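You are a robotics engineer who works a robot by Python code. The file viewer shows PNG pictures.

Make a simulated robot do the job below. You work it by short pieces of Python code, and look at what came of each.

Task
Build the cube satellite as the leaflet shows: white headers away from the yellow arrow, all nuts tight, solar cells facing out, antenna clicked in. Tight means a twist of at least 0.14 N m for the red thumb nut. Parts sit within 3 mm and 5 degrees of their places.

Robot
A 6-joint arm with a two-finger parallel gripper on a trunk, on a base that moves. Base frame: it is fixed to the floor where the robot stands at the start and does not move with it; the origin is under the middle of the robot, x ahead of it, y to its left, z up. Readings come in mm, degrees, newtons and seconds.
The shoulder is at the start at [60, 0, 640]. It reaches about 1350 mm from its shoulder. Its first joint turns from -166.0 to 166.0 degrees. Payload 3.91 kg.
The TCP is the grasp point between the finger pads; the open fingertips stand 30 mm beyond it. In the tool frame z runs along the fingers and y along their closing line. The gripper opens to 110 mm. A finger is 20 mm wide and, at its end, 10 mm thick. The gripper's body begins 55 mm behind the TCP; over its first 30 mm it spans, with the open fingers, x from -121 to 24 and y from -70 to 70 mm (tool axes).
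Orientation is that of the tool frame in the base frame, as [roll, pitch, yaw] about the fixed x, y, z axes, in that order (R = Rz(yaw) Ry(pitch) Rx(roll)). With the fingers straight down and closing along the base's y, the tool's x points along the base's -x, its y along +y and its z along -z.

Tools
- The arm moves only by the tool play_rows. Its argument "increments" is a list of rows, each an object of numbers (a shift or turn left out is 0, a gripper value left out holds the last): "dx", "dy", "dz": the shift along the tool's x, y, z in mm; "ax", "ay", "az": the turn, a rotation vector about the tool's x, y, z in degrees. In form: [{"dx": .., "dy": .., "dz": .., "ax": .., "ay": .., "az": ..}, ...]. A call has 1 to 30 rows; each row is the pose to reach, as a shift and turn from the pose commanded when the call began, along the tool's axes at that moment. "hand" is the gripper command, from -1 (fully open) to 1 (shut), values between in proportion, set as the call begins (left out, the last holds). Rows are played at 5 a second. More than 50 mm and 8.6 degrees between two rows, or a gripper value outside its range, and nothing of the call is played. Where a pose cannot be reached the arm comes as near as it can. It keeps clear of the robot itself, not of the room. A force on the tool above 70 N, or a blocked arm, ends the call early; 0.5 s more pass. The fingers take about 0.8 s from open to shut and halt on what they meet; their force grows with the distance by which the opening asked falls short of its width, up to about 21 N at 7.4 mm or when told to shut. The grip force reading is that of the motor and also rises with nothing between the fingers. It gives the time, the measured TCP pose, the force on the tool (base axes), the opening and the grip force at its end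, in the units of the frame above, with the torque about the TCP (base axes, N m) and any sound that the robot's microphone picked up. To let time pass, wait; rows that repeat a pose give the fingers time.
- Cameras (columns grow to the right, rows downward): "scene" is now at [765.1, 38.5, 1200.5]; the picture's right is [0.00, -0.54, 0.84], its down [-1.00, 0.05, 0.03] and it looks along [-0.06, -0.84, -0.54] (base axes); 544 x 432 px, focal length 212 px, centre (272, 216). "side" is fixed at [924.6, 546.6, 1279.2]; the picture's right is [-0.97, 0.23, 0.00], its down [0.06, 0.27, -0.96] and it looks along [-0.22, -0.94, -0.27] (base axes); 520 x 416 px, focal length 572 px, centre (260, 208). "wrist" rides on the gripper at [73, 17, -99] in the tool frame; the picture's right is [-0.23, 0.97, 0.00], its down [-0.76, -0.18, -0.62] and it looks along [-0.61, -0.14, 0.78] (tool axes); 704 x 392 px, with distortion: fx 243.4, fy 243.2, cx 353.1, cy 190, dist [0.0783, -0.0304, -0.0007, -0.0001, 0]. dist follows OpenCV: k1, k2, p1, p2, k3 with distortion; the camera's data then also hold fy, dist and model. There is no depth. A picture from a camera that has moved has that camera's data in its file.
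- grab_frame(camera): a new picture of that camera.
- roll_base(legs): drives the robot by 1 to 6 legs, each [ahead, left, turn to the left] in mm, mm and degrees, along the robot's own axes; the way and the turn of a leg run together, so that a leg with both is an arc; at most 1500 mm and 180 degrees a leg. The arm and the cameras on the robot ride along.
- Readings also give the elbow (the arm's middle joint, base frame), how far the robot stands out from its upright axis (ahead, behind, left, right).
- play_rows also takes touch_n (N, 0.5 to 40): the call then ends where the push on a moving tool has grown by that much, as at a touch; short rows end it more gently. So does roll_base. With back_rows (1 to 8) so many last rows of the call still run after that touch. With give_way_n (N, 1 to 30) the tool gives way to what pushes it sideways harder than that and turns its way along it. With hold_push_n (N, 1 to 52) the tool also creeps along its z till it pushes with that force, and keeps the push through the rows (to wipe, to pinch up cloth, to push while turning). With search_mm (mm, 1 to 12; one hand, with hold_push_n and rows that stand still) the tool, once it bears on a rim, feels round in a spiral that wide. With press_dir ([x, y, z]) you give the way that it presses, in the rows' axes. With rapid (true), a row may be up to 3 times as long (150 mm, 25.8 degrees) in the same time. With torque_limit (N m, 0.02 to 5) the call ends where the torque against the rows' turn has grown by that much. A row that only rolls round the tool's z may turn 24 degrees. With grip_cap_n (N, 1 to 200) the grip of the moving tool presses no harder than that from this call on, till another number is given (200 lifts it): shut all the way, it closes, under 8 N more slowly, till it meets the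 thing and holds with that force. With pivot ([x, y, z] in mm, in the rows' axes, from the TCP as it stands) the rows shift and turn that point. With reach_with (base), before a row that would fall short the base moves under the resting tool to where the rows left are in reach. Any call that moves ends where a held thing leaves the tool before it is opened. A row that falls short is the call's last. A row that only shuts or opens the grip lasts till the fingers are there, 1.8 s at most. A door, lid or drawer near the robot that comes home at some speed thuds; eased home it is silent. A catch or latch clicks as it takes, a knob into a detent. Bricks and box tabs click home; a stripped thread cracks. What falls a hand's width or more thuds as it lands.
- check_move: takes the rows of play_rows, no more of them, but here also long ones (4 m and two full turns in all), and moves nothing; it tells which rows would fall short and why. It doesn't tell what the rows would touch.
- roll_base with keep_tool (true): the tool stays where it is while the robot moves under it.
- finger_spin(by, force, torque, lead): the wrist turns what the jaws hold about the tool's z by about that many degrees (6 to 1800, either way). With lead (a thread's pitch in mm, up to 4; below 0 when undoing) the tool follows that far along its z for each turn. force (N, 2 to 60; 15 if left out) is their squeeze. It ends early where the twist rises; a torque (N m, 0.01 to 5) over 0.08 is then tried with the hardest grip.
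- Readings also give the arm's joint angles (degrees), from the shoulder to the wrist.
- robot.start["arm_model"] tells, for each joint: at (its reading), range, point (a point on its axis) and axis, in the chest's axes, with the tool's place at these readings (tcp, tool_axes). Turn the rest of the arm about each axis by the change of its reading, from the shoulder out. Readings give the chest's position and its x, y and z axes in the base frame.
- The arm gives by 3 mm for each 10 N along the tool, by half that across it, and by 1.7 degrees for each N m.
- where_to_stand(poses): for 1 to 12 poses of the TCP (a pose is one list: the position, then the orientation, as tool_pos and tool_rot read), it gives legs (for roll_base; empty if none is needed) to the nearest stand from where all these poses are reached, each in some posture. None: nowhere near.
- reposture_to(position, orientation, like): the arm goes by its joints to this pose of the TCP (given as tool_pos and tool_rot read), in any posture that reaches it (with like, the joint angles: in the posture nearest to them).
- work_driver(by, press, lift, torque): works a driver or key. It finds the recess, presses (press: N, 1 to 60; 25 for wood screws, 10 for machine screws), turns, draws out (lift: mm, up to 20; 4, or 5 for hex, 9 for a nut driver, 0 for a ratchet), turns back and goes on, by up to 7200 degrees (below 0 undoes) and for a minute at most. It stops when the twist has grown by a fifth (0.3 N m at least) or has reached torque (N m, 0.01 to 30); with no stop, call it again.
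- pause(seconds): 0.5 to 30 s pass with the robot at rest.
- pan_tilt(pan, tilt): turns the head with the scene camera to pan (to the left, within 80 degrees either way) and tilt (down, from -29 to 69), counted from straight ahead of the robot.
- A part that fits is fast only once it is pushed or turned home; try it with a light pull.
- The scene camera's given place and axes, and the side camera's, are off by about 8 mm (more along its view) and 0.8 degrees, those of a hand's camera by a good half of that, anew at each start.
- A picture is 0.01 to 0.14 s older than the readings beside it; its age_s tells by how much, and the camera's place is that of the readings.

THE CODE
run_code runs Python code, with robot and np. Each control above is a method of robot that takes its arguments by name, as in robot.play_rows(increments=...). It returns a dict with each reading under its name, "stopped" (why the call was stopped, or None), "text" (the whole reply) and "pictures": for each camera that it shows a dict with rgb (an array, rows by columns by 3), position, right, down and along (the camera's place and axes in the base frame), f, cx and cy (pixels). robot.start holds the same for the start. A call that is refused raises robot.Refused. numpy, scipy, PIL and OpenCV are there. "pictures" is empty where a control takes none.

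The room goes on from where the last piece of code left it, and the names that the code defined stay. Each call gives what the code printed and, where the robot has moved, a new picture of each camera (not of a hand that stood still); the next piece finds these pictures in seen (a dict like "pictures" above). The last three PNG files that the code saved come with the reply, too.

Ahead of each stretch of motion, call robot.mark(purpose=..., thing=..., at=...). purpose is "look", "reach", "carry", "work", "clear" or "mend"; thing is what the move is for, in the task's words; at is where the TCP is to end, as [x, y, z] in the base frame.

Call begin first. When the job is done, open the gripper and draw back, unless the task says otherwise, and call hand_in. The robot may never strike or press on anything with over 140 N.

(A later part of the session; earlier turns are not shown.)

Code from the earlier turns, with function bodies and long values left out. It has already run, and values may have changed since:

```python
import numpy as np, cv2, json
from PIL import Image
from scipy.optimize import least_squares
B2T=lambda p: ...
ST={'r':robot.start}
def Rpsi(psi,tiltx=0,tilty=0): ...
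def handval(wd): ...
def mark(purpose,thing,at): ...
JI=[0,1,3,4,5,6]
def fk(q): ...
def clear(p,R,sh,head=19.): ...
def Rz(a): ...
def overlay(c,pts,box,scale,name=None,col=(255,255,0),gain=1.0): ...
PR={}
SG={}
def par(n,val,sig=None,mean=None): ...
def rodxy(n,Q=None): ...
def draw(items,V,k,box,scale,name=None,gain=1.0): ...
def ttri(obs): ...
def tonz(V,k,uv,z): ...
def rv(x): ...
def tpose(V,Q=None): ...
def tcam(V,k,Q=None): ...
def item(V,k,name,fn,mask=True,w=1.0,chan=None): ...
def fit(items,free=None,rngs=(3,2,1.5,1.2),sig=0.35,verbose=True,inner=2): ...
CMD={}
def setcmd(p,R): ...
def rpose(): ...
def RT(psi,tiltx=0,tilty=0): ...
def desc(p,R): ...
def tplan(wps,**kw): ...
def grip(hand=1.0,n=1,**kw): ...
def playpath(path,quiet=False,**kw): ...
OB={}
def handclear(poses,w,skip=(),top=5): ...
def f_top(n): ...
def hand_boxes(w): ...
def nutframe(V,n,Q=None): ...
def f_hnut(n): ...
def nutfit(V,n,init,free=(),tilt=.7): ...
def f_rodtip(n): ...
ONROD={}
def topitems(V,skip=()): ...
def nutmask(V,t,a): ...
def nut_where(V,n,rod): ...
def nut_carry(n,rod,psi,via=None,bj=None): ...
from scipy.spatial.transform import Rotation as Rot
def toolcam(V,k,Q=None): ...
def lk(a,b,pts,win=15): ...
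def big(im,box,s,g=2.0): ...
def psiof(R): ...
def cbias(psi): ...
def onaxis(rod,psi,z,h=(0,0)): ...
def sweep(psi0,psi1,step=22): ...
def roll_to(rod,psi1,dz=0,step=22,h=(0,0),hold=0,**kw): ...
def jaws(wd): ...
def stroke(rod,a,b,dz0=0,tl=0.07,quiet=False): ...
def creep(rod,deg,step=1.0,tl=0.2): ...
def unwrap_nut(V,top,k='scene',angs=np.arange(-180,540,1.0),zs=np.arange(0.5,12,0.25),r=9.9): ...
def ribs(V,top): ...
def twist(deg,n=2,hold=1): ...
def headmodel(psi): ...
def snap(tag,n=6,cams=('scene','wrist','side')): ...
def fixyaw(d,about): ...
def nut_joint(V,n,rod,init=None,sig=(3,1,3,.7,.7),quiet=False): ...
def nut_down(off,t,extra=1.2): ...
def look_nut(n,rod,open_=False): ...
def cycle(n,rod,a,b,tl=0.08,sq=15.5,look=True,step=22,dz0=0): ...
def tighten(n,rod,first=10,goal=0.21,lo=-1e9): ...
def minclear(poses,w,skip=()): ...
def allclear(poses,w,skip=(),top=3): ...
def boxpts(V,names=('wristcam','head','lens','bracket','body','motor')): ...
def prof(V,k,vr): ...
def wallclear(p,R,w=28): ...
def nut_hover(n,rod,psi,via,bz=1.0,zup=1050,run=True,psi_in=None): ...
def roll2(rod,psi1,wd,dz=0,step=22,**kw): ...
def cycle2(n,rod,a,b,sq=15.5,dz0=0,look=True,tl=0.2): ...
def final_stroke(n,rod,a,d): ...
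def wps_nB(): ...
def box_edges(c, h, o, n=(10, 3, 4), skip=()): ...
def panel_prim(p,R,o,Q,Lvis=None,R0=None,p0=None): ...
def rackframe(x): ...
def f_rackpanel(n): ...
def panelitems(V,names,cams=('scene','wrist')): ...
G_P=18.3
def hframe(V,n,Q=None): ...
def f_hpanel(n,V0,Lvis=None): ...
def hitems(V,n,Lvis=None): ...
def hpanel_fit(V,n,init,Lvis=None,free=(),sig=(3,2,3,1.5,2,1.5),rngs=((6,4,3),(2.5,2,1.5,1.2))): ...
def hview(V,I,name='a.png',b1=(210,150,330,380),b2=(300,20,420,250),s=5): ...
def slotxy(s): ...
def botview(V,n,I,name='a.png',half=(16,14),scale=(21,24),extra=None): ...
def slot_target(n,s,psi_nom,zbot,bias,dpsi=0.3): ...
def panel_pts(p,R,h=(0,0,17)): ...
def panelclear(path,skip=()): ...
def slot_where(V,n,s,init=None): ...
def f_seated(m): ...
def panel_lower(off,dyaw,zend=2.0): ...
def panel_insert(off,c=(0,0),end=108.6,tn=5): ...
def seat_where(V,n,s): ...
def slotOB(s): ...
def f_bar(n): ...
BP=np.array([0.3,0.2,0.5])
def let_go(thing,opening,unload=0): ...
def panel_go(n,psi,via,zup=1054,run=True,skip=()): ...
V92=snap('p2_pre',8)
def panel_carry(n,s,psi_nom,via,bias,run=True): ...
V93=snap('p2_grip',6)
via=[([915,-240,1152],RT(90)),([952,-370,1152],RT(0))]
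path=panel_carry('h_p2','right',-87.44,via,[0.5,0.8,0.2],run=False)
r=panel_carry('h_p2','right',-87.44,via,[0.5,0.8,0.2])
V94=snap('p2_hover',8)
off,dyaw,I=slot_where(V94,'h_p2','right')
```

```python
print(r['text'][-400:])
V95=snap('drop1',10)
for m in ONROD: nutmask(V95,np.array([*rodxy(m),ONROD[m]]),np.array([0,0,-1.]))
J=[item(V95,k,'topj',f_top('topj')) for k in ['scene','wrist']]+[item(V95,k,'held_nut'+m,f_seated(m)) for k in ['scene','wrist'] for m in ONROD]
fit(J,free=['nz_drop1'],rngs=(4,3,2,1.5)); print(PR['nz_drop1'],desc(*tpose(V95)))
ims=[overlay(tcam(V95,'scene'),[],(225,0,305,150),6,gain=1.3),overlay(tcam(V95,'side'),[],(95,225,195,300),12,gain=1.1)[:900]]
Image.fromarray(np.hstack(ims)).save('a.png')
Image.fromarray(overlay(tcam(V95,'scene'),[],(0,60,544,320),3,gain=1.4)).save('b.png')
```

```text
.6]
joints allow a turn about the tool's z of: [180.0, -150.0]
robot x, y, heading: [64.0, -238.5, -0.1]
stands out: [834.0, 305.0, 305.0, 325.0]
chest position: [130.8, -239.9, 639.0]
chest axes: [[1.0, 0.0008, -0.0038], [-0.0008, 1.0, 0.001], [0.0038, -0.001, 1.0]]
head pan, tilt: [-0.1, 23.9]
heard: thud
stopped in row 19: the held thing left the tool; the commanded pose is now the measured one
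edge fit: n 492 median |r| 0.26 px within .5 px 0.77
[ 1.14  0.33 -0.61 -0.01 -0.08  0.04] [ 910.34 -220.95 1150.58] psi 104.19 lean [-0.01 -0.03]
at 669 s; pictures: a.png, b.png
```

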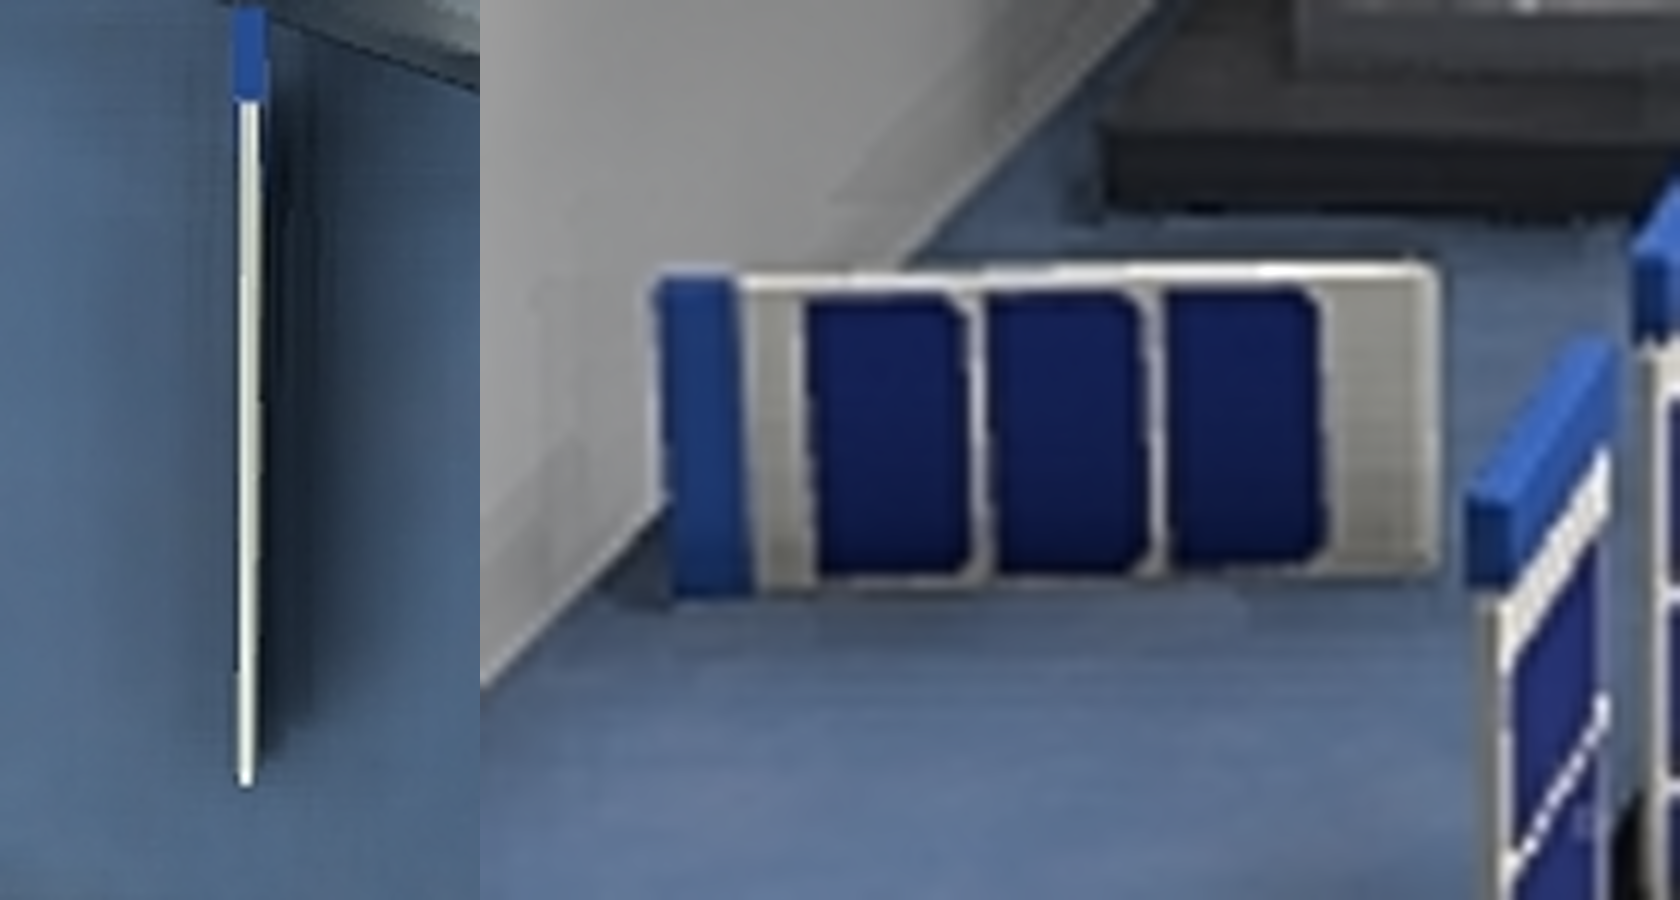

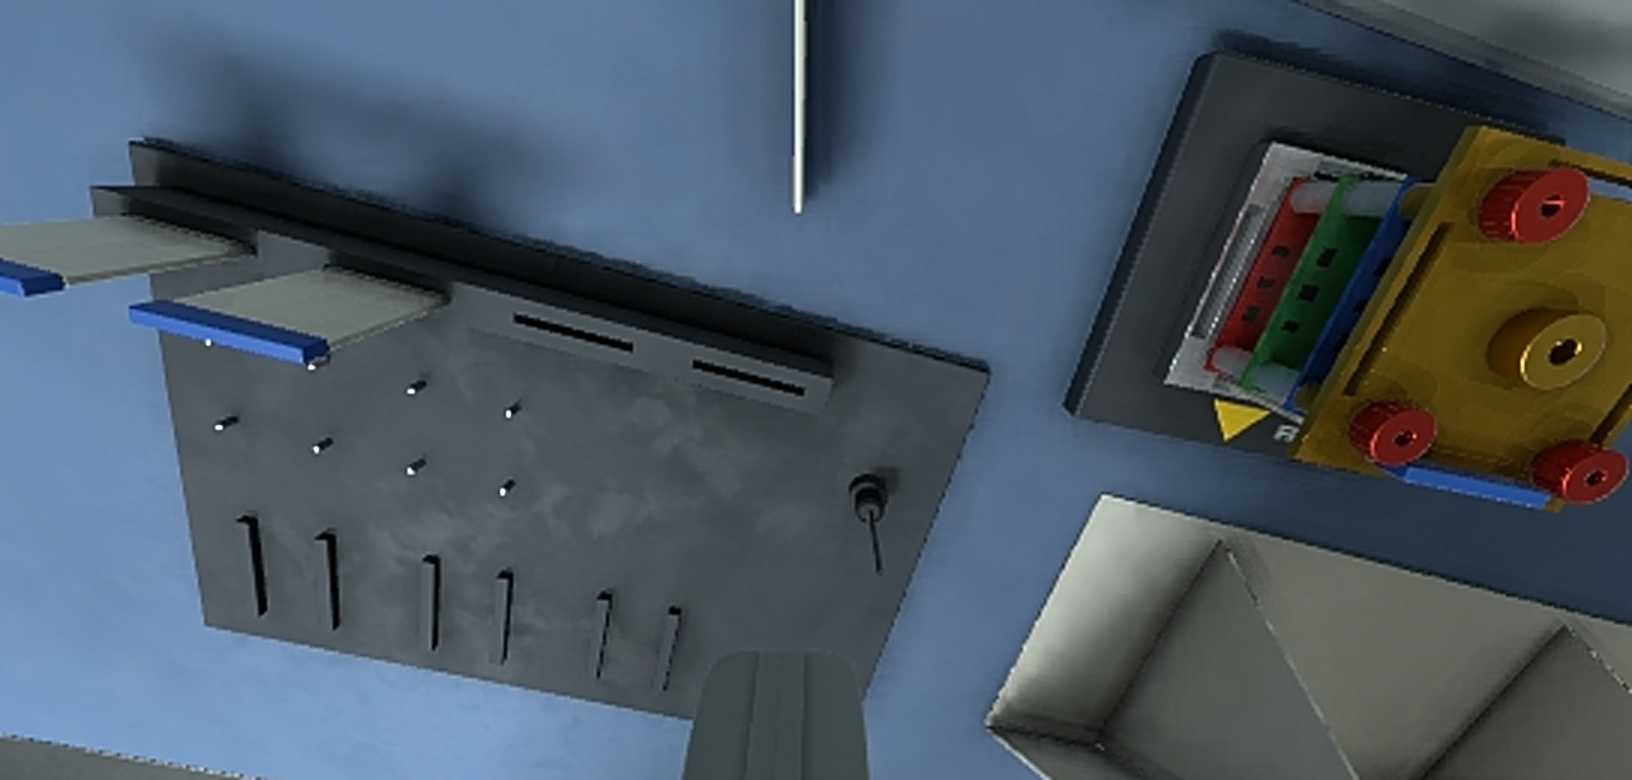

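```python
a_=tonz(V95,'scene',(266.3,1.2),906); b_=tonz(V95,'scene',(265.6,130.5),906); print(a_,b_,np.linalg.norm(a_-b_))
print(ttri([(V95,'scene',(265.6,130.5)),(V95,'side',(95+(1436-480)/12-.5,225+265/12-.5))]))
def edgeframe(x):
    # x: u,v,z of the bar top's middle, heading of the bar end, lean about the long axis, pitch
    f=-np.array([np.cos(np.radians(x[3])),np.sin(np.radians(x[3])),0]); ex=np.array([0,0,-1.]); ey=np.cross(f,ex)
    return np.array(x[:3]), np.c_[ex,ey,f]@rv([0,x[5],x[4]])
def f_edgepanel(n):
    p0,R0=edgeframe(PR[n])
    def f(Q,o,V):
        p,R=edgeframe(Q[n]); return panel_prim(p,R,o,Q,R0=R0,p0=p0)
    return f
d=a_-b_; par('dropped',[a_[0],a_[1],879,np.degrees(np.arctan2(d[1],d[0])),0,0],[6,6,4,3,1,0.3])
for rg in ((4,3),(3,2,1.5)):
    I=[item(V95,k,'dropped',f_edgepanel('dropped')) for k in('scene','wrist','side')]; SD=fit(I,free=['dropped'],rngs=rg)
print(PR['dropped'],SD); pD,RD=edgeframe(PR['dropped']); print('foot middle',pD+120*RD[:,2],'cells side: local y =',RD[:,1])
ims=[draw(I,V95,'scene',(225,0,305,150),6,gain=1.3),draw(I,V95,'wrist',(345,80,395,155),12,gain=1.1),draw(I,V95,'side',(100,225,185,300),12,gain=1.1)[:900]]
Image.fromarray(np.hstack(ims)).save('a.png')
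print(robot.start['arm_model'])
```

```text
[1079.17 -177.14  906.  ] [ 962.03 -204.98  906.  ] 120.39696462318234
(array([ 962.32, -204.83,  903.44]), [array([-0. , -0.4]), array([ 0.2, -0. ])])
edge fit: n 364 median |r| 0.48 px within .5 px 0.51
edge fit: n 342 median |r| 0.32 px within .5 px 0.71
[1081.47 -176.39  878.51   13.16   -0.87    0.2 ] {'dropped': array([0.09, 0.09, 0.18, 0.06, 0.11, 0.13])}
foot middle [ 964.62 -203.71  878.09] cells side: local y = [ 0.23 -0.97 -0.02]
{'at': [-11.71, 2.3, 0.0, 81.77, -0.03, 95.81, 11.72], 'range': [[-164.0, 164.0], [-84.0, 118.0], [0.0, 0.0], [2.0, 147.0], [-164.0, 164.0], [-115.0, 115.0], [-172.0, 172.0]], 'point': [[-1.5, -0.2, -149.3], [-2.0, -0.3, 0.7], [4.4, 1.1, 178.4], [64.7, 13.7, 591.4], [230.3, 48.0, 656.0], [592.6, 123.1, 695.6], [593.0, 123.1, 625.6]], 'axis': [[0.0032, 0.0005, -1.0], [-0.2029, 0.9792, -0.0002], [0.0, 0.0, 0.0], [-0.2029, 0.9792, -0.0002], [0.9736, 0.2018, 0.1065], [-0.2029, 0.9792, -0.0007], [0.0053, 0.0004, -1.0]], 'slides': [False, False, False, False, False, False, False], 'tcp': [593.7, 123.2, 490.6], 'tool_axes': [[-1.0, 0.0002, -0.0053], [0.0002, 1.0, 0.0004], [0.0053, 0.0004, -1.0]]}
at 669 s; pictures: none, as the robot has not moved
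```

```python
Image.fromarray(np.hstack(ims)).save('d.png')
ZB=PR['dropped'][2]-27.2
fD=RD[:,2].copy(); footD=pD+120*fD; S1=26.
g1=footD-S1*fD; g1[2]=ZB+54+0.5; psi1=PR['dropped'][3]-90; R1=RT(psi1)
print('grip 1',g1,psi1,'bench',ZB)
OB['fallen']=np.array([pD+RD@[x,0,z] for x in(-27,0,27) for z in np.linspace(0,120,25)])
sh=B2T(ST['r']['chest position'])
def arm(p,R,q0=None):
    Rc=Rot.from_euler('z',19,degrees=True).as_matrix()@Rot.from_euler('y',0.25,degrees=True).as_matrix()
    pc=Rc.T@(np.array(p)-sh); Rl=Rc.T@R
    def f(x):
        q=np.zeros(7);q[JI]=x; a,b,_=fk(q); return np.r_[a-pc,Rot.from_matrix(b.T@Rl).as_rotvec(degrees=True)*3]
    s=least_squares(f,np.array(q0)[JI]); q=np.zeros(7);q[JI]=s.x; pts=fk(q)[2]@Rc.T+sh
    return q,pts,np.linalg.norm(s.fun)
def armpath(path,every=1,show_=True):
    q=np.array(ST['r']['joint angles']); Q=[]; best={}
    for p,R in path:
        q,pts,e=arm(p,R,q); Q.append(q)
        segs=[(pts[4]+(pts[4]-pts[5])*0.4,pts[5],45)]
        for on,X in OB.items():
            a,b,rad=segs[0]; t=np.clip((X-a)@(b-a)/((b-a)@(b-a)),0,1); best[on]=min(best.get(on,1e9),np.linalg.norm(X-a-t[:,None]*(b-a),axis=1).min()-rad)
    Q=np.array(Q)
    if show_: print('joints min',np.round(Q.min(0)),'max',np.round(Q.max(0)),'largest step',np.round(np.abs(np.diff(Q,axis=0)).max(0)),'forearm:',', '.join('%s %.0f'%x for x in sorted(best.items(),key=lambda x:x[1])[:4]))
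    return Q
def lowest(p,R,w): return min(((p+R@(c_+Rb@(h*[sx,sy,sz])))[2],n_) for n_,c_,Rb,h in hand_boxes(w) for sx in(1,-1) for sy in(1,-1) for sz in(1,-1))
def tiltgrasp(top,f,elow,al=45,depth=12.5,across=3):
    a=np.radians(al); z=np.cos(a)*f+np.sin(a)*elow; x=-np.sin(a)*f+np.cos(a)*elow; R=np.c_[x,np.cross(z,x),z]
    return top+depth*f+across*elow-29*z,R
path1=tplan([([945,-210,1100],RT(20)),(g1+[0,0,75],R1),(g1,R1)],v=40,blend=14,vend=4)
g2=np.array([1012,-225.,g1[2]]); top2=np.array([1012,-225+120-S1,ZB+27])
keep=(CMD['p'].copy(),CMD['R'].copy()); setcmd(g1,R1)
path2=tplan([(g1+[0,0,10],R1),([1000,-210,g1[2]+10],RT(-40)),(g2+[0,0,10],RT(0)),(g2,RT(0))],v=20,w=6,blend=4,vend=3)
p3_,R3_=tiltgrasp(top2,np.array([0,-1.,0]),np.array([0,0,-1.])); setcmd(g2,RT(0))
path3=tplan([(p3_,R3_)],v=20,w=6,vend=3)
k=np.radians(PR['topj'][2]); elB=np.array([np.sin(k),-np.cos(k),0]); p5_,R5_=tiltgrasp(np.array([*slotxy('back'),1121.]),np.array([0,0,-1.]),elB); setcmd(p3_,R3_)
path4=tplan([(p3_+[0,0,110],R3_),([955,-170,1100],R3_@rv([0,0,-60])),([960,-270,1140],R3_@rv([0,0,-130])),(p5_+[0,0,12],R5_),(p5_,R5_),(p5_-[0,0,122],R5_)],v=35,blend=12,vend=4); setcmd(*keep)
for nm,pp,w in (('1',path1,30),('2',path2,4),('3',path3,36),('4',path4,6)): print(nm,len(pp),handclear(pp,w,skip=['fallen'],top=5),'lowest',min(lowest(p,R,w) for p,R in pp))
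Q=armpath(path1+path2+path3+path4); print(np.round(Q[[len(path1)-1,len(path1+path2)-1,len(path1+path2+path3)-1,-8,-1]]))
```

```text
grip 1 [ 989.94 -197.79  905.81] -76.83760322833554 bench 851.3149350582756
1 31 wall/wristcam 5.3, rack/lens 49.9, wall/bracket 51.0, rack/head 55.2, wall/head 56.1 lowest (np.float64(876.3149350583553), 'tip')
2 18 wall/wristcam 1.3, wall/body 32.7, wall/wrist 42.7, wall/flange 48.1, wall/bracket 48.6 lowest (np.float64(876.3149350582971), 'tip')
3 12 wall/body 33.0, wall/wrist 49.0, wall/flange 53.0, wall/wristcam 53.0, wall/finger 58.0 lowest (np.float64(867.8704601376321), 'tip')
4 36 topj/tip -0.0, nutBL/finger 3.1, nutBL/tip 6.6, rodBL/finger 12.1, wall/body 12.7 lowest (np.float64(875.6980036161724), 'tip')
joints min [   5.   13.    0.   56.  -45.   78. -102.] max [ 26.  26.   0.  82.  -0. 101. 166.] largest step [ 2.  2.  0.  4.  6.  2. 10.] forearm: wall 31, p2 51, p1 56, leaflet 120
[[  20.   20.    0.   82.   -0.   78.  166.]
 [  22.   22.    0.   79.   -0.   79.   87.]
 [   5.   26.    0.   81.  -43.   88.  112.]
 [  26.   25.    0.   60.  -44.   87. -100.]
 [  26.   24.    0.   72.  -45.   79.  -92.]]
at 669 s; pictures: none, as the robot has not moved
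```

```python
ims=[draw(I,V95,'scene',(235,0,295,150),5,gain=1.3),draw(I,V95,'wrist',(345,80,395,155),10,gain=1.1),draw(I,V95,'side',(100,225,185,300),10,gain=1.1)]
Image.fromarray(np.hstack(ims)).save('a.png')
```

```text
at 669 s; pictures: a.png
```

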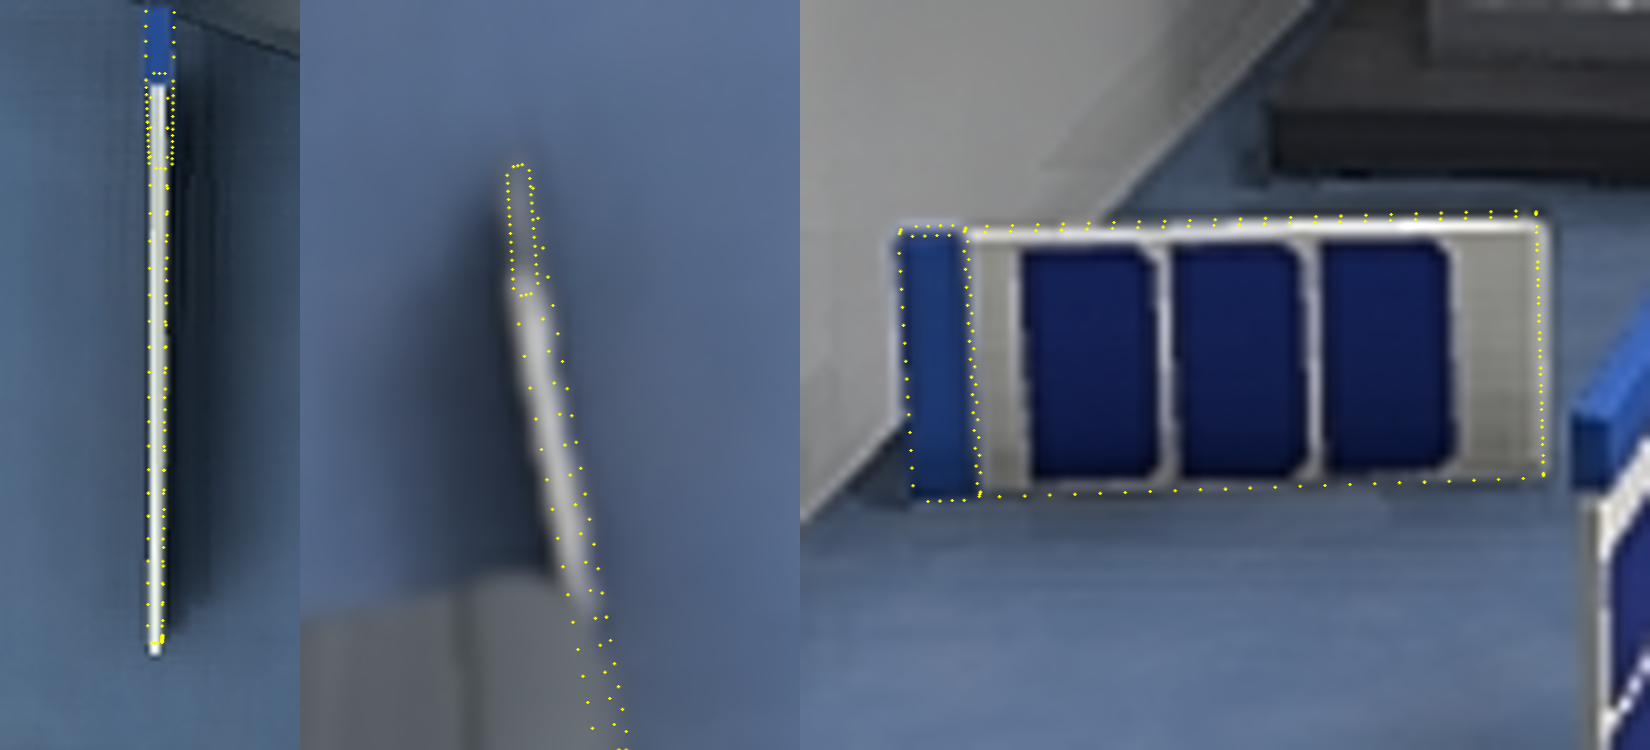

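```python
PR['dropped'][:2]+=2*fD[:2]; g1[:2]+=2*fD[:2]
mark('mend','solar panel',g1)
b=np.array([0.3,0,-0.2])
path1=tplan([([940,-210,1100],RT(20)),(g1+[0,0,75]-b,R1),(g1-b,R1)],v=40,blend=14,vend=4)
r=playpath(path1+[path1[-1]]*2,hand=handval(30)); print(r['joint angles'])
V96=snap('drop_pre',8)
def hinit(V,pw,Rw):
    p,R=tpose(V); return np.r_[R.T@(pw-p),Rot.from_matrix(R.T@Rw).as_rotvec(degrees=True)]
# in-hand parameters as a small turn about a nominal attitude
HN={}
def hframe(V,n,Q=None):
    Q=Q or PR; p,R=tpose(V,Q); h=Q[n]; return p+R@h[:3], R@HN.get(n,np.eye(3))@rv(h[3:6])
pD,RD=edgeframe(PR['dropped']); HN['h_e']=rv([0,-90,0]); p,R=tpose(V96)
h0=np.r_[R.T@(pD-p),Rot.from_matrix((R@HN['h_e']).T@RD).as_rotvec(degrees=True)]; print(h0)
I=hpanel_fit(V96,'h_e',h0,sig=(3,3,2,1.5,0.4,1.5),rngs=((7,5,3),(2.5,2,1.5)))
Image.fromarray(np.hstack([draw(I,V96,'scene',(200,190,330,432),4,gain=1.5),draw(I,V96,'wrist',(280,0,440,242),4,gain=1.5)])).save('a.png')
def panel_in_tool(n,pts):
    h=PR[n]; return h[:3]+np.array(pts)@(HN.get(n,np.eye(3))@rv(h[3:6])).T
print('upper edge at the grip, lower edge, bar end:',panel_in_tool('h_e',[[-27,0,94],[27,0,94],[0,0,0]]))
```

```text
t 675.8 uvz [ 986.97 -199.65  906.  ] psi -76.90 lean [0.1  0.02] F [0.09 0.03 0.5 ] M [-0.   -0.02  0.01] w 30.2 g 0.1 stopped None
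   read-cmd [-0.72 -1.4  -0.01] [ 0.02 -0.1  -0.06] mean F [-0.28 -0.33 -0.12]
[20.2, 19.1, 0.0, 83.1, 0.0, 77.6, 165.9]
[95.39 -1.28 27.32 -0.16  0.21 -0.88]
edge fit: n 143 median |r| 0.31 px within .5 px 0.66
panel in hand [95.31 -1.02 28.73 -0.2   0.39 -0.22] +- [0.12 0.05 0.26 0.03 0.13 0.05]
upper edge at the grip, lower edge, bar end: [[ 1.13 -0.6   2.38]
 [ 1.5  -0.8  56.38]
 [95.31 -1.02 28.73]]
at 676 s; pictures: scene, wrist, side, a.png
```

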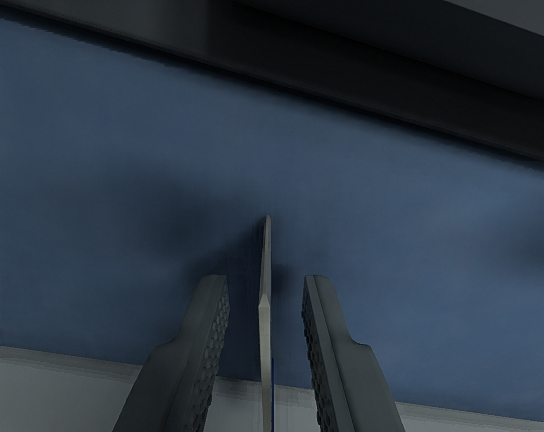

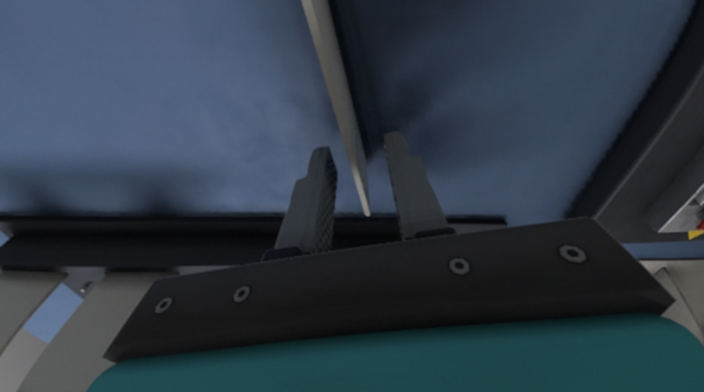

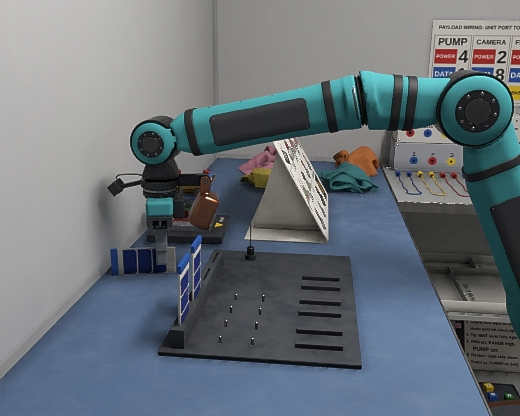

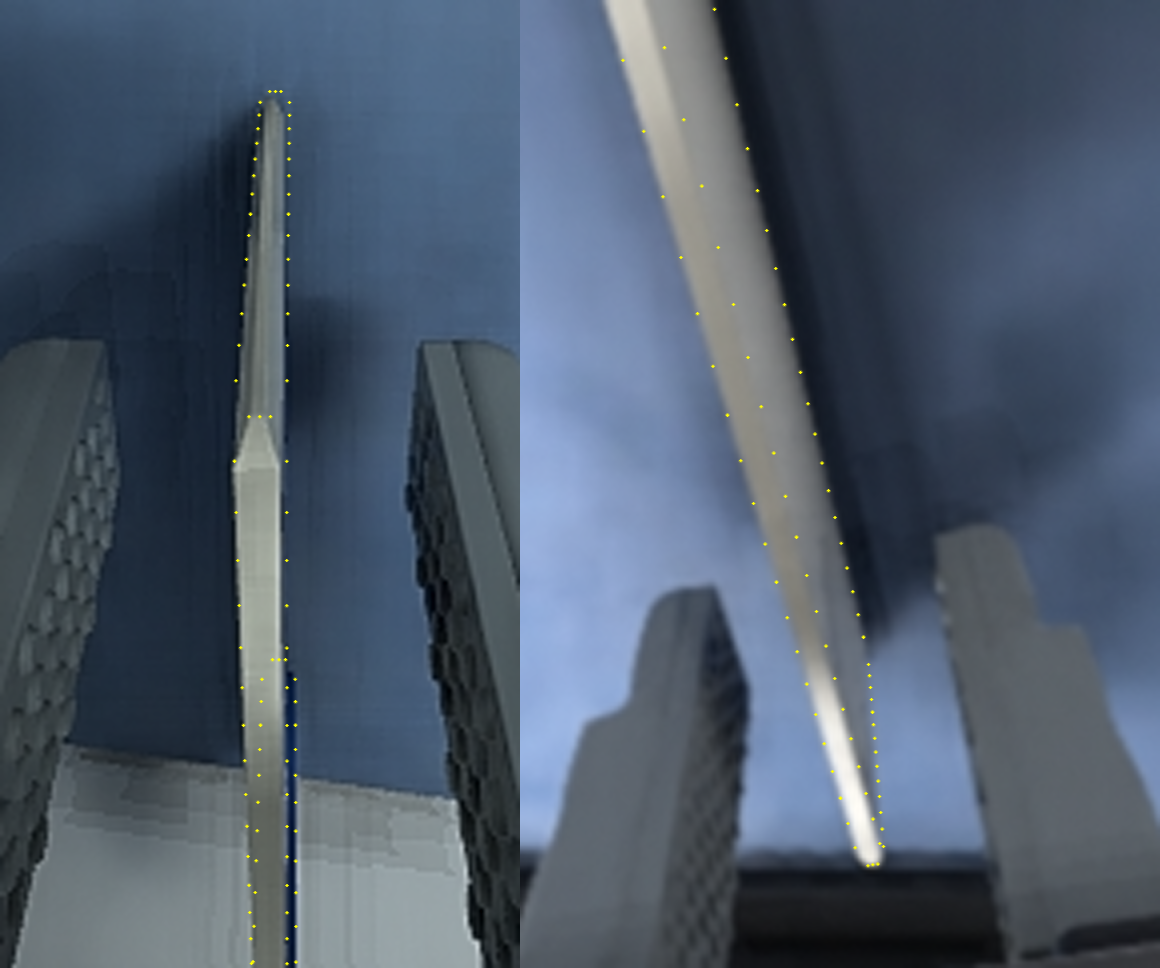

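```python
r=grip(1.0); pG=CMD['p'].copy()
V97=snap('drop_grip',6); I=hpanel_fit(V97,'h_e',PR['h_e']+[0,0.9,0,0,0,0],sig=(0.5,2,0.5,1.5,0.3,1.5),rngs=((4,3),(2.5,2,1.5)))
g2=np.array([1004,-225.,pG[2]]); mark('mend','solar panel',g2)
path2=tplan([(pG+[0,0,10],R1),([988,-208,pG[2]+10],RT(-40)),(g2+[0,0,10],RT(0.3)),(g2+[0,0,4],RT(0.3))],v=16,w=6,blend=4,vend=3)
print(len(path2),handclear(path2,4,skip=['fallen'],top=3))
r=playpath(path2+[path2[-1]]*2)
V98=snap('drop_swung',8); I=hpanel_fit(V98,'h_e',PR['h_e'],sig=(2,2,2,1.5,1.5,1.5),rngs=((5,3),(2.5,2,1.5)))
Image.fromarray(np.hstack([draw(I,V98,'scene',(200,190,330,432),4,gain=1.5),draw(I,V98,'wrist',(280,0,440,242),4,gain=1.5)])).save('a.png')
print(panel_in_tool('h_e',[[-27,0,94],[27,0,120],[27,0,0]]),desc(*tpose(V98)),desc(*tpose(V97)))
```

```text
t 676.6 uvz [ 987.09 -198.45  904.7 ] psi -76.90 lean [-0.02  0.1 ] F [ 0.44 -0.06 -1.1 ] M [ 0.03  0.01 -0.01] w 2.4 g 21.3 stopped None
   read-cmd [-0.61 -0.2  -1.31] [ 0.1   0.02 -0.06] mean F [ 0.01 -0.1  -0.14]
edge fit: n 68 median |r| 0.21 px within .5 px 0.66
panel in hand [96.37 -0.24 28.66 -0.2   0.29 -0.45] +- [0.2  0.09 0.36 0.05 0.27 0.07]
17 wall/wristcam 6.6, wall/body 40.9, wall/wrist 53.2
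t 680.6 uvz [1003.92 -225.23  908.9 ] psi 0.20 lean [ 0.  -0.1] F [ 0.61 -0.53 -1.4 ] M [-0.02  0.   -0.04] w 2.5 g 21.3 stopped None
   read-cmd [-0.08 -0.23 -1.11] [-0.1 -0.  -0.1] mean F [-0.34  0.17 -0.14]
edge fit: n 86 median |r| 0.39 px within .5 px 0.60
panel in hand [99.68 -1.93 38.72 -1.09 -1.99  0.7 ] +- [0.23 0.08 0.89 0.05 0.82 0.08]
[[  6.69  -0.49   8.46]
 [-21.16   0.68  61.51]
 [ 98.74  -1.59  65.7 ]] [1003.92 -224.99  908.5 ] psi 0.23 lean [ 0.02 -0.19] [ 987.16 -198.98  904.67] psi -76.95 lean [-0.04  0.06]
at 681 s; pictures: scene, wrist, side, a.png
```

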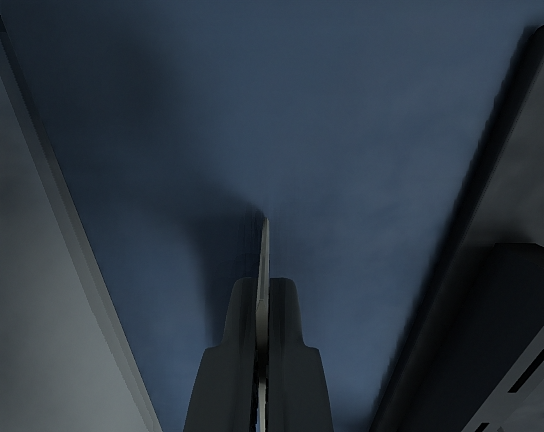

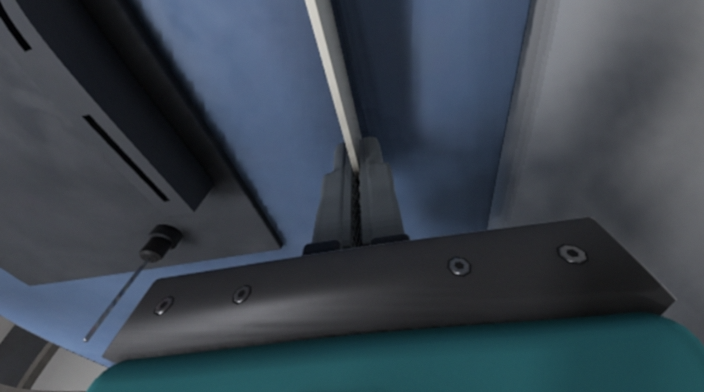

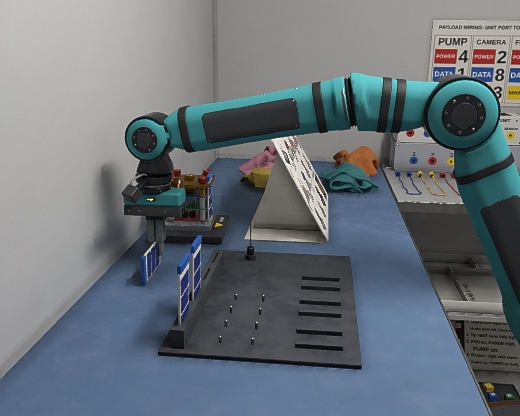

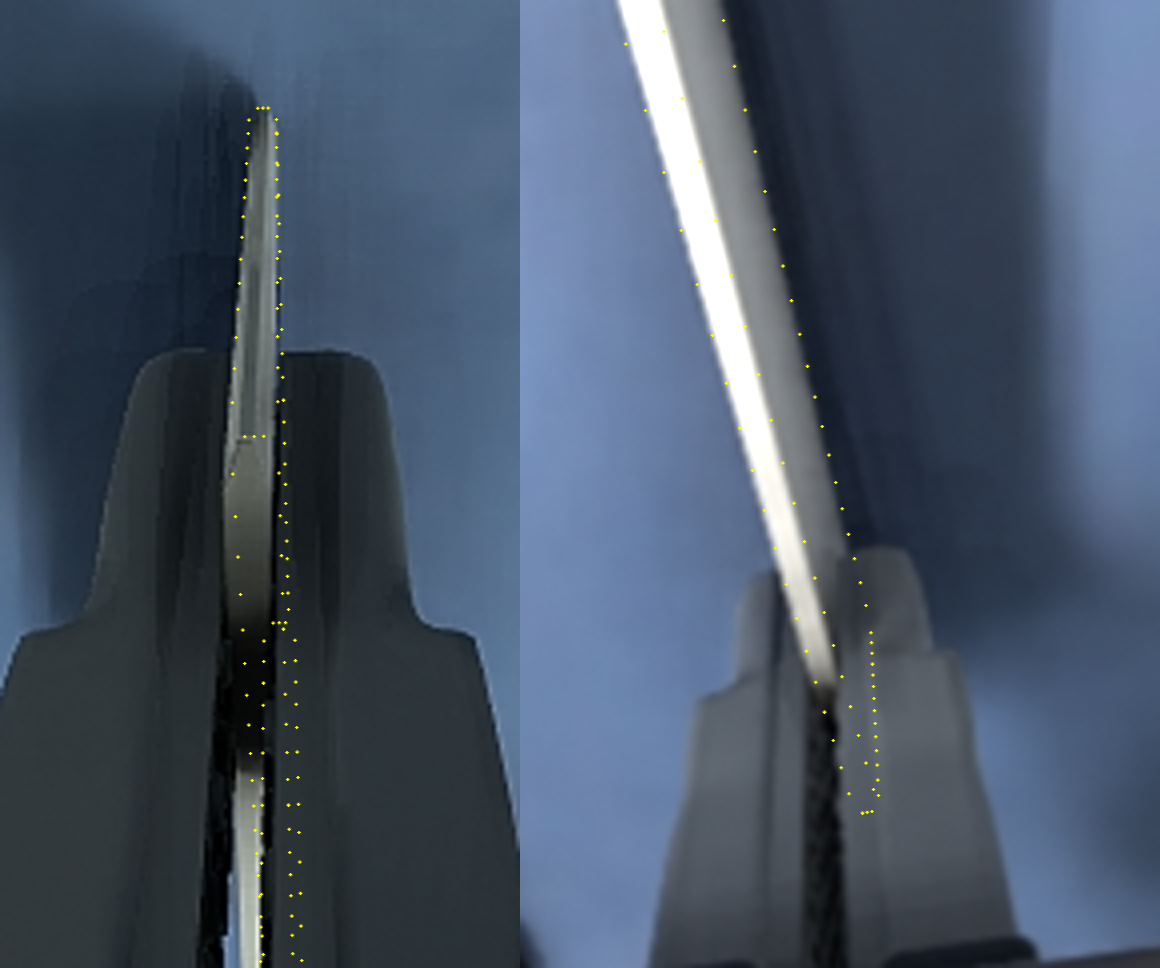

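```python
p0,R0=CMD['p'].copy(),CMD['R'].copy()
r=playpath([(p0-[0,0,d],R0) for d in (1.2,2.3,3.2,4.0,4.7,4.7)],touch_n=2.5)
print(desc(*rpose()))
V99=snap('drop_down',6); print(desc(*tpose(V99)))
Image.fromarray(np.hstack([overlay(tcam(V,'scene'),[],(235,200,295,330),6,gain=1.8) for V in (V97,V98,V99)]+[overlay(tcam(V99,'side'),[],(120,225,180,290),12,gain=1.2)])).save('a.png')
```

```text
t 681.9 uvz [1003.96 -225.95  906.  ] psi 0.20 lean [-0. -0.] F [-0.25  0.12  1.4 ] M [ 0.05  0.03 -0.01] w 2.5 g 20.7 stopped None
   read-cmd [-0.04 -0.95  0.69] [-0.   0.  -0.1] mean F None
[1003.96 -225.95  906.  ] psi 0.20 lean [-0. -0.]
[1003.81 -225.46  905.32] psi 0.25 lean [ 0.04 -0.06]
at 682 s; pictures: scene, wrist, side, a.png
```

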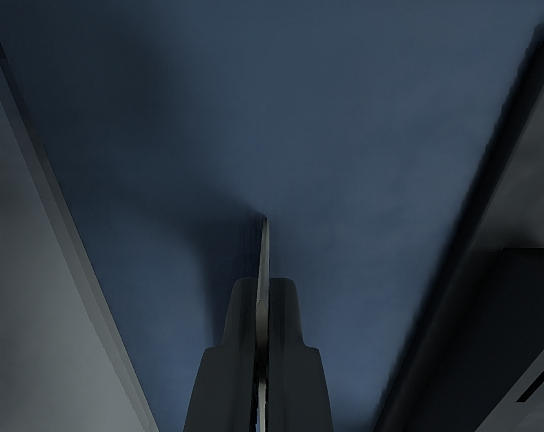

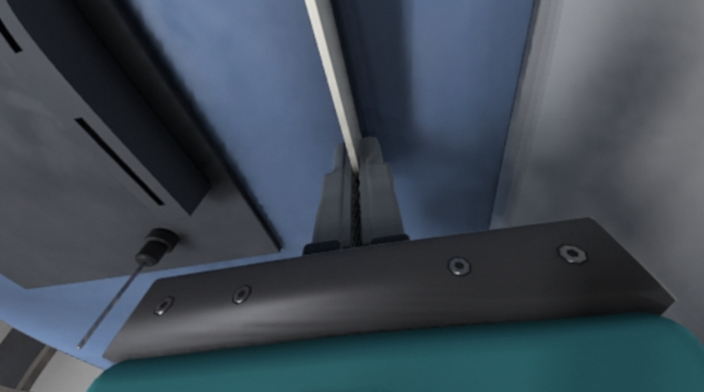

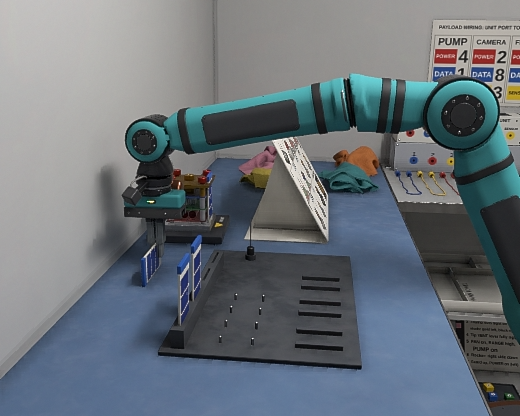

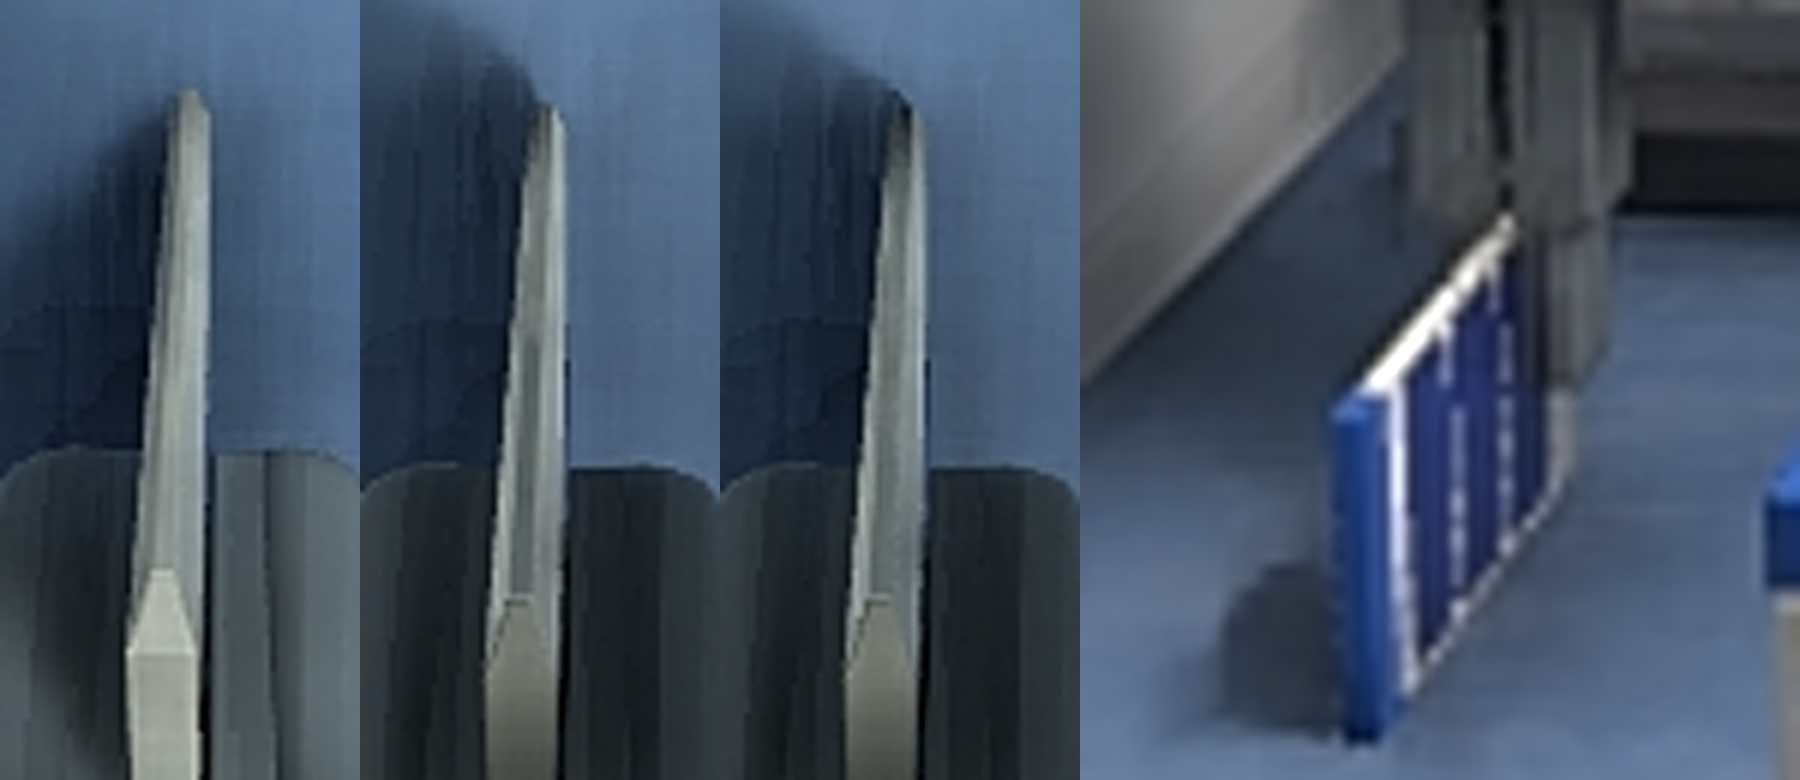

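```python
r=playpath([(CMD['p'],CMD['R'])]*3,hand=handval(9))
V100=snap('drop_free',8); pt,Rt_=tpose(V100)
par('dropped2',[pt[0],pt[1]+95,ZB+27,90.2,0,0],[3,3,2,1.5,1.5,0.3])
for rg in ((5,3),(3,2,1.5)):
    I=[item(V100,k,'dropped',f_edgepanel('dropped2')) for k in('scene','wrist','side')]; SD=fit(I,free=['dropped2'],rngs=rg)
print(PR['dropped2'],SD,desc(pt,Rt_))
Image.fromarray(np.hstack([draw(I,V100,'scene',(225,190,305,432),3,gain=1.8),draw(I,V100,'wrist',(280,0,420,242),3,gain=1.5),draw(I,V100,'side',(120,225,180,291),11,gain=1.2)])).save('a.png')
```

```text
t 682.9 uvz [1003.81 -227.06  904.5 ] psi 0.20 lean [-0.1 -0. ] F [ 1.11 -0.46  0.2 ] M [0.   0.02 0.01] w 8.8 g 0.0 stopped None
   read-cmd [-0.19 -2.06 -0.81] [-0.   0.1 -0.1] mean F [-0.   -0.14  0.4 ]
edge fit: n 285 median |r| 0.79 px within .5 px 0.31
edge fit: n 280 median |r| 0.47 px within .5 px 0.54
[1004.46 -129.54  876.89   90.09    0.59   -0.43] {'dropped2': array([0.05, 0.12, 0.17, 0.03, 0.06, 0.13])} [1004.01 -225.72  903.8 ] psi 0.24 lean [-0.06 -0.02]
at 683 s; pictures: scene, wrist, side, a.png
```

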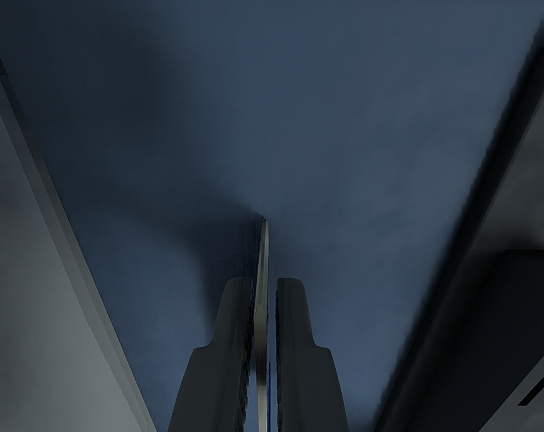

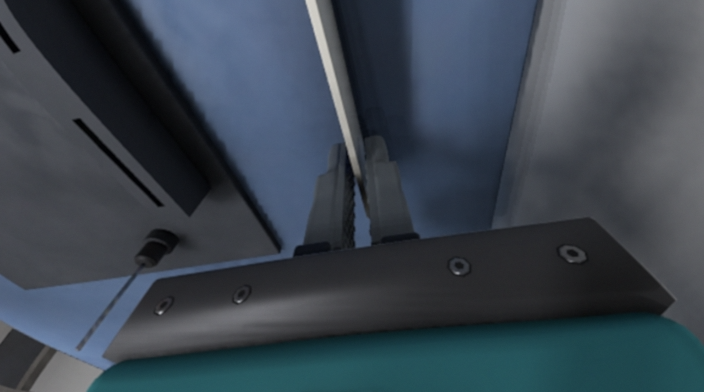

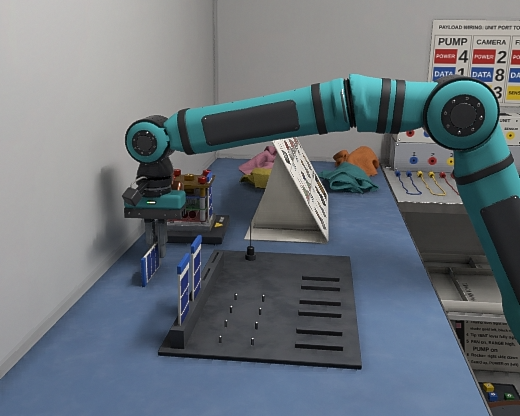

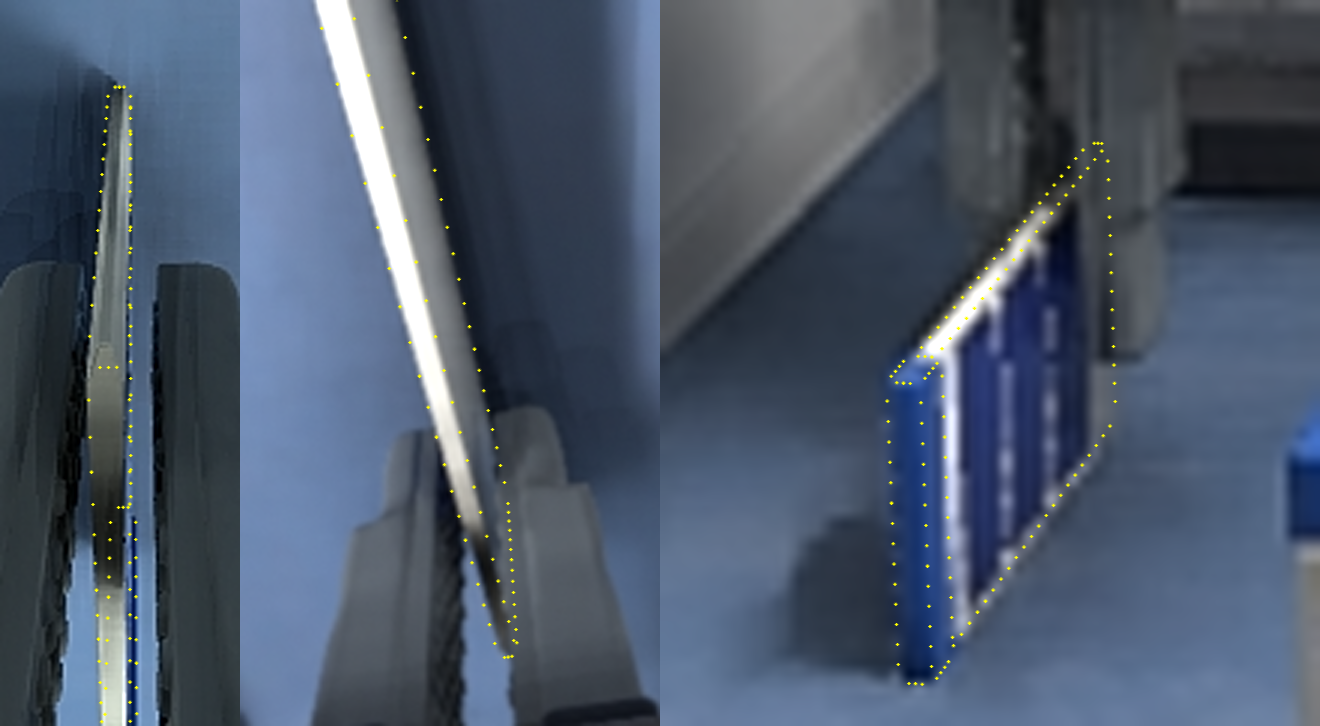

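```python
pD,RD=edgeframe(PR['dropped2']); top2=pD+[0,-0.6,-0.3]
p3_,R3_=tiltgrasp(top2,np.array([0,-1.,0]),np.array([0,0,-1.]),depth=13.5,across=3); R3_=Rz(0.1)@R3_
b=pt-CMD['p']; print(p3_,b); mark('mend','solar panel',p3_)
p0,R0=CMD['p'].copy(),CMD['R'].copy()
path3=tplan([(p3_-b*[1,0.5,0.5],R3_)],v=16,w=5,vend=3); print(len(path3),handclear(path3,36,top=4)); armpath(path3)
r=playpath([(p0,R0)]+path3+[path3[-1]]*2,hand=handval(36)); print(r['joint angles'])
V101=snap('drop_pre2',8); SG['head_vdrop_pre2'][1][:3]=1.0
HN['h_t']=rv([0,-45,0]); p,R=tpose(V101)
h0=np.r_[R.T@(top2-p),Rot.from_matrix((R@HN['h_t']).T@RD).as_rotvec(degrees=True)]; print(h0)
par('h_t',h0,[3,3,3,1.5,0.5,1.5]); I=hitems(V101,'h_t')
Image.fromarray(np.hstack([draw(I,V101,'scene',(190,0,340,400),3,gain=1.5),draw(I,V101,'wrist',(270,0,470,300),4,gain=1.5)])).save('a.png')
```

```text
[1004.46 -123.13  894.09] [ 0.01 -0.72 -1.52]
13 fallen/finger -6.9, fallen/tip -4.3, wall/body 40.6, fallen/body 48.8
joints min [  5.  21.   0.  80. -43.  78.  88.] max [ 21.  25.   0.  82.  -2.  88. 112.] largest step [2. 1. 0. 0. 5. 1. 3.] forearm: p2 48, p1 53, wall 54, rack 133
t 686.5 uvz [1003.8  -122.89  893.5 ] psi 0.16 lean [  0.01 -40.51] F [-0.13  0.06  0.1 ] M [-0.03 -0.03 -0.02] w 35.6 g 0.0 stopped None
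   read-cmd [-0.65 -0.12 -1.35] [-0.    0.14  0.06] mean F [ 0.36 -0.3  -0.02]
[4.7, 24.5, 0.0, 82.6, -43.3, 87.5, 112.0]
[ 7.44  0.84 16.35  0.1  -0.38  0.73]
at 687 s; pictures: scene, wrist, side, a.png
```

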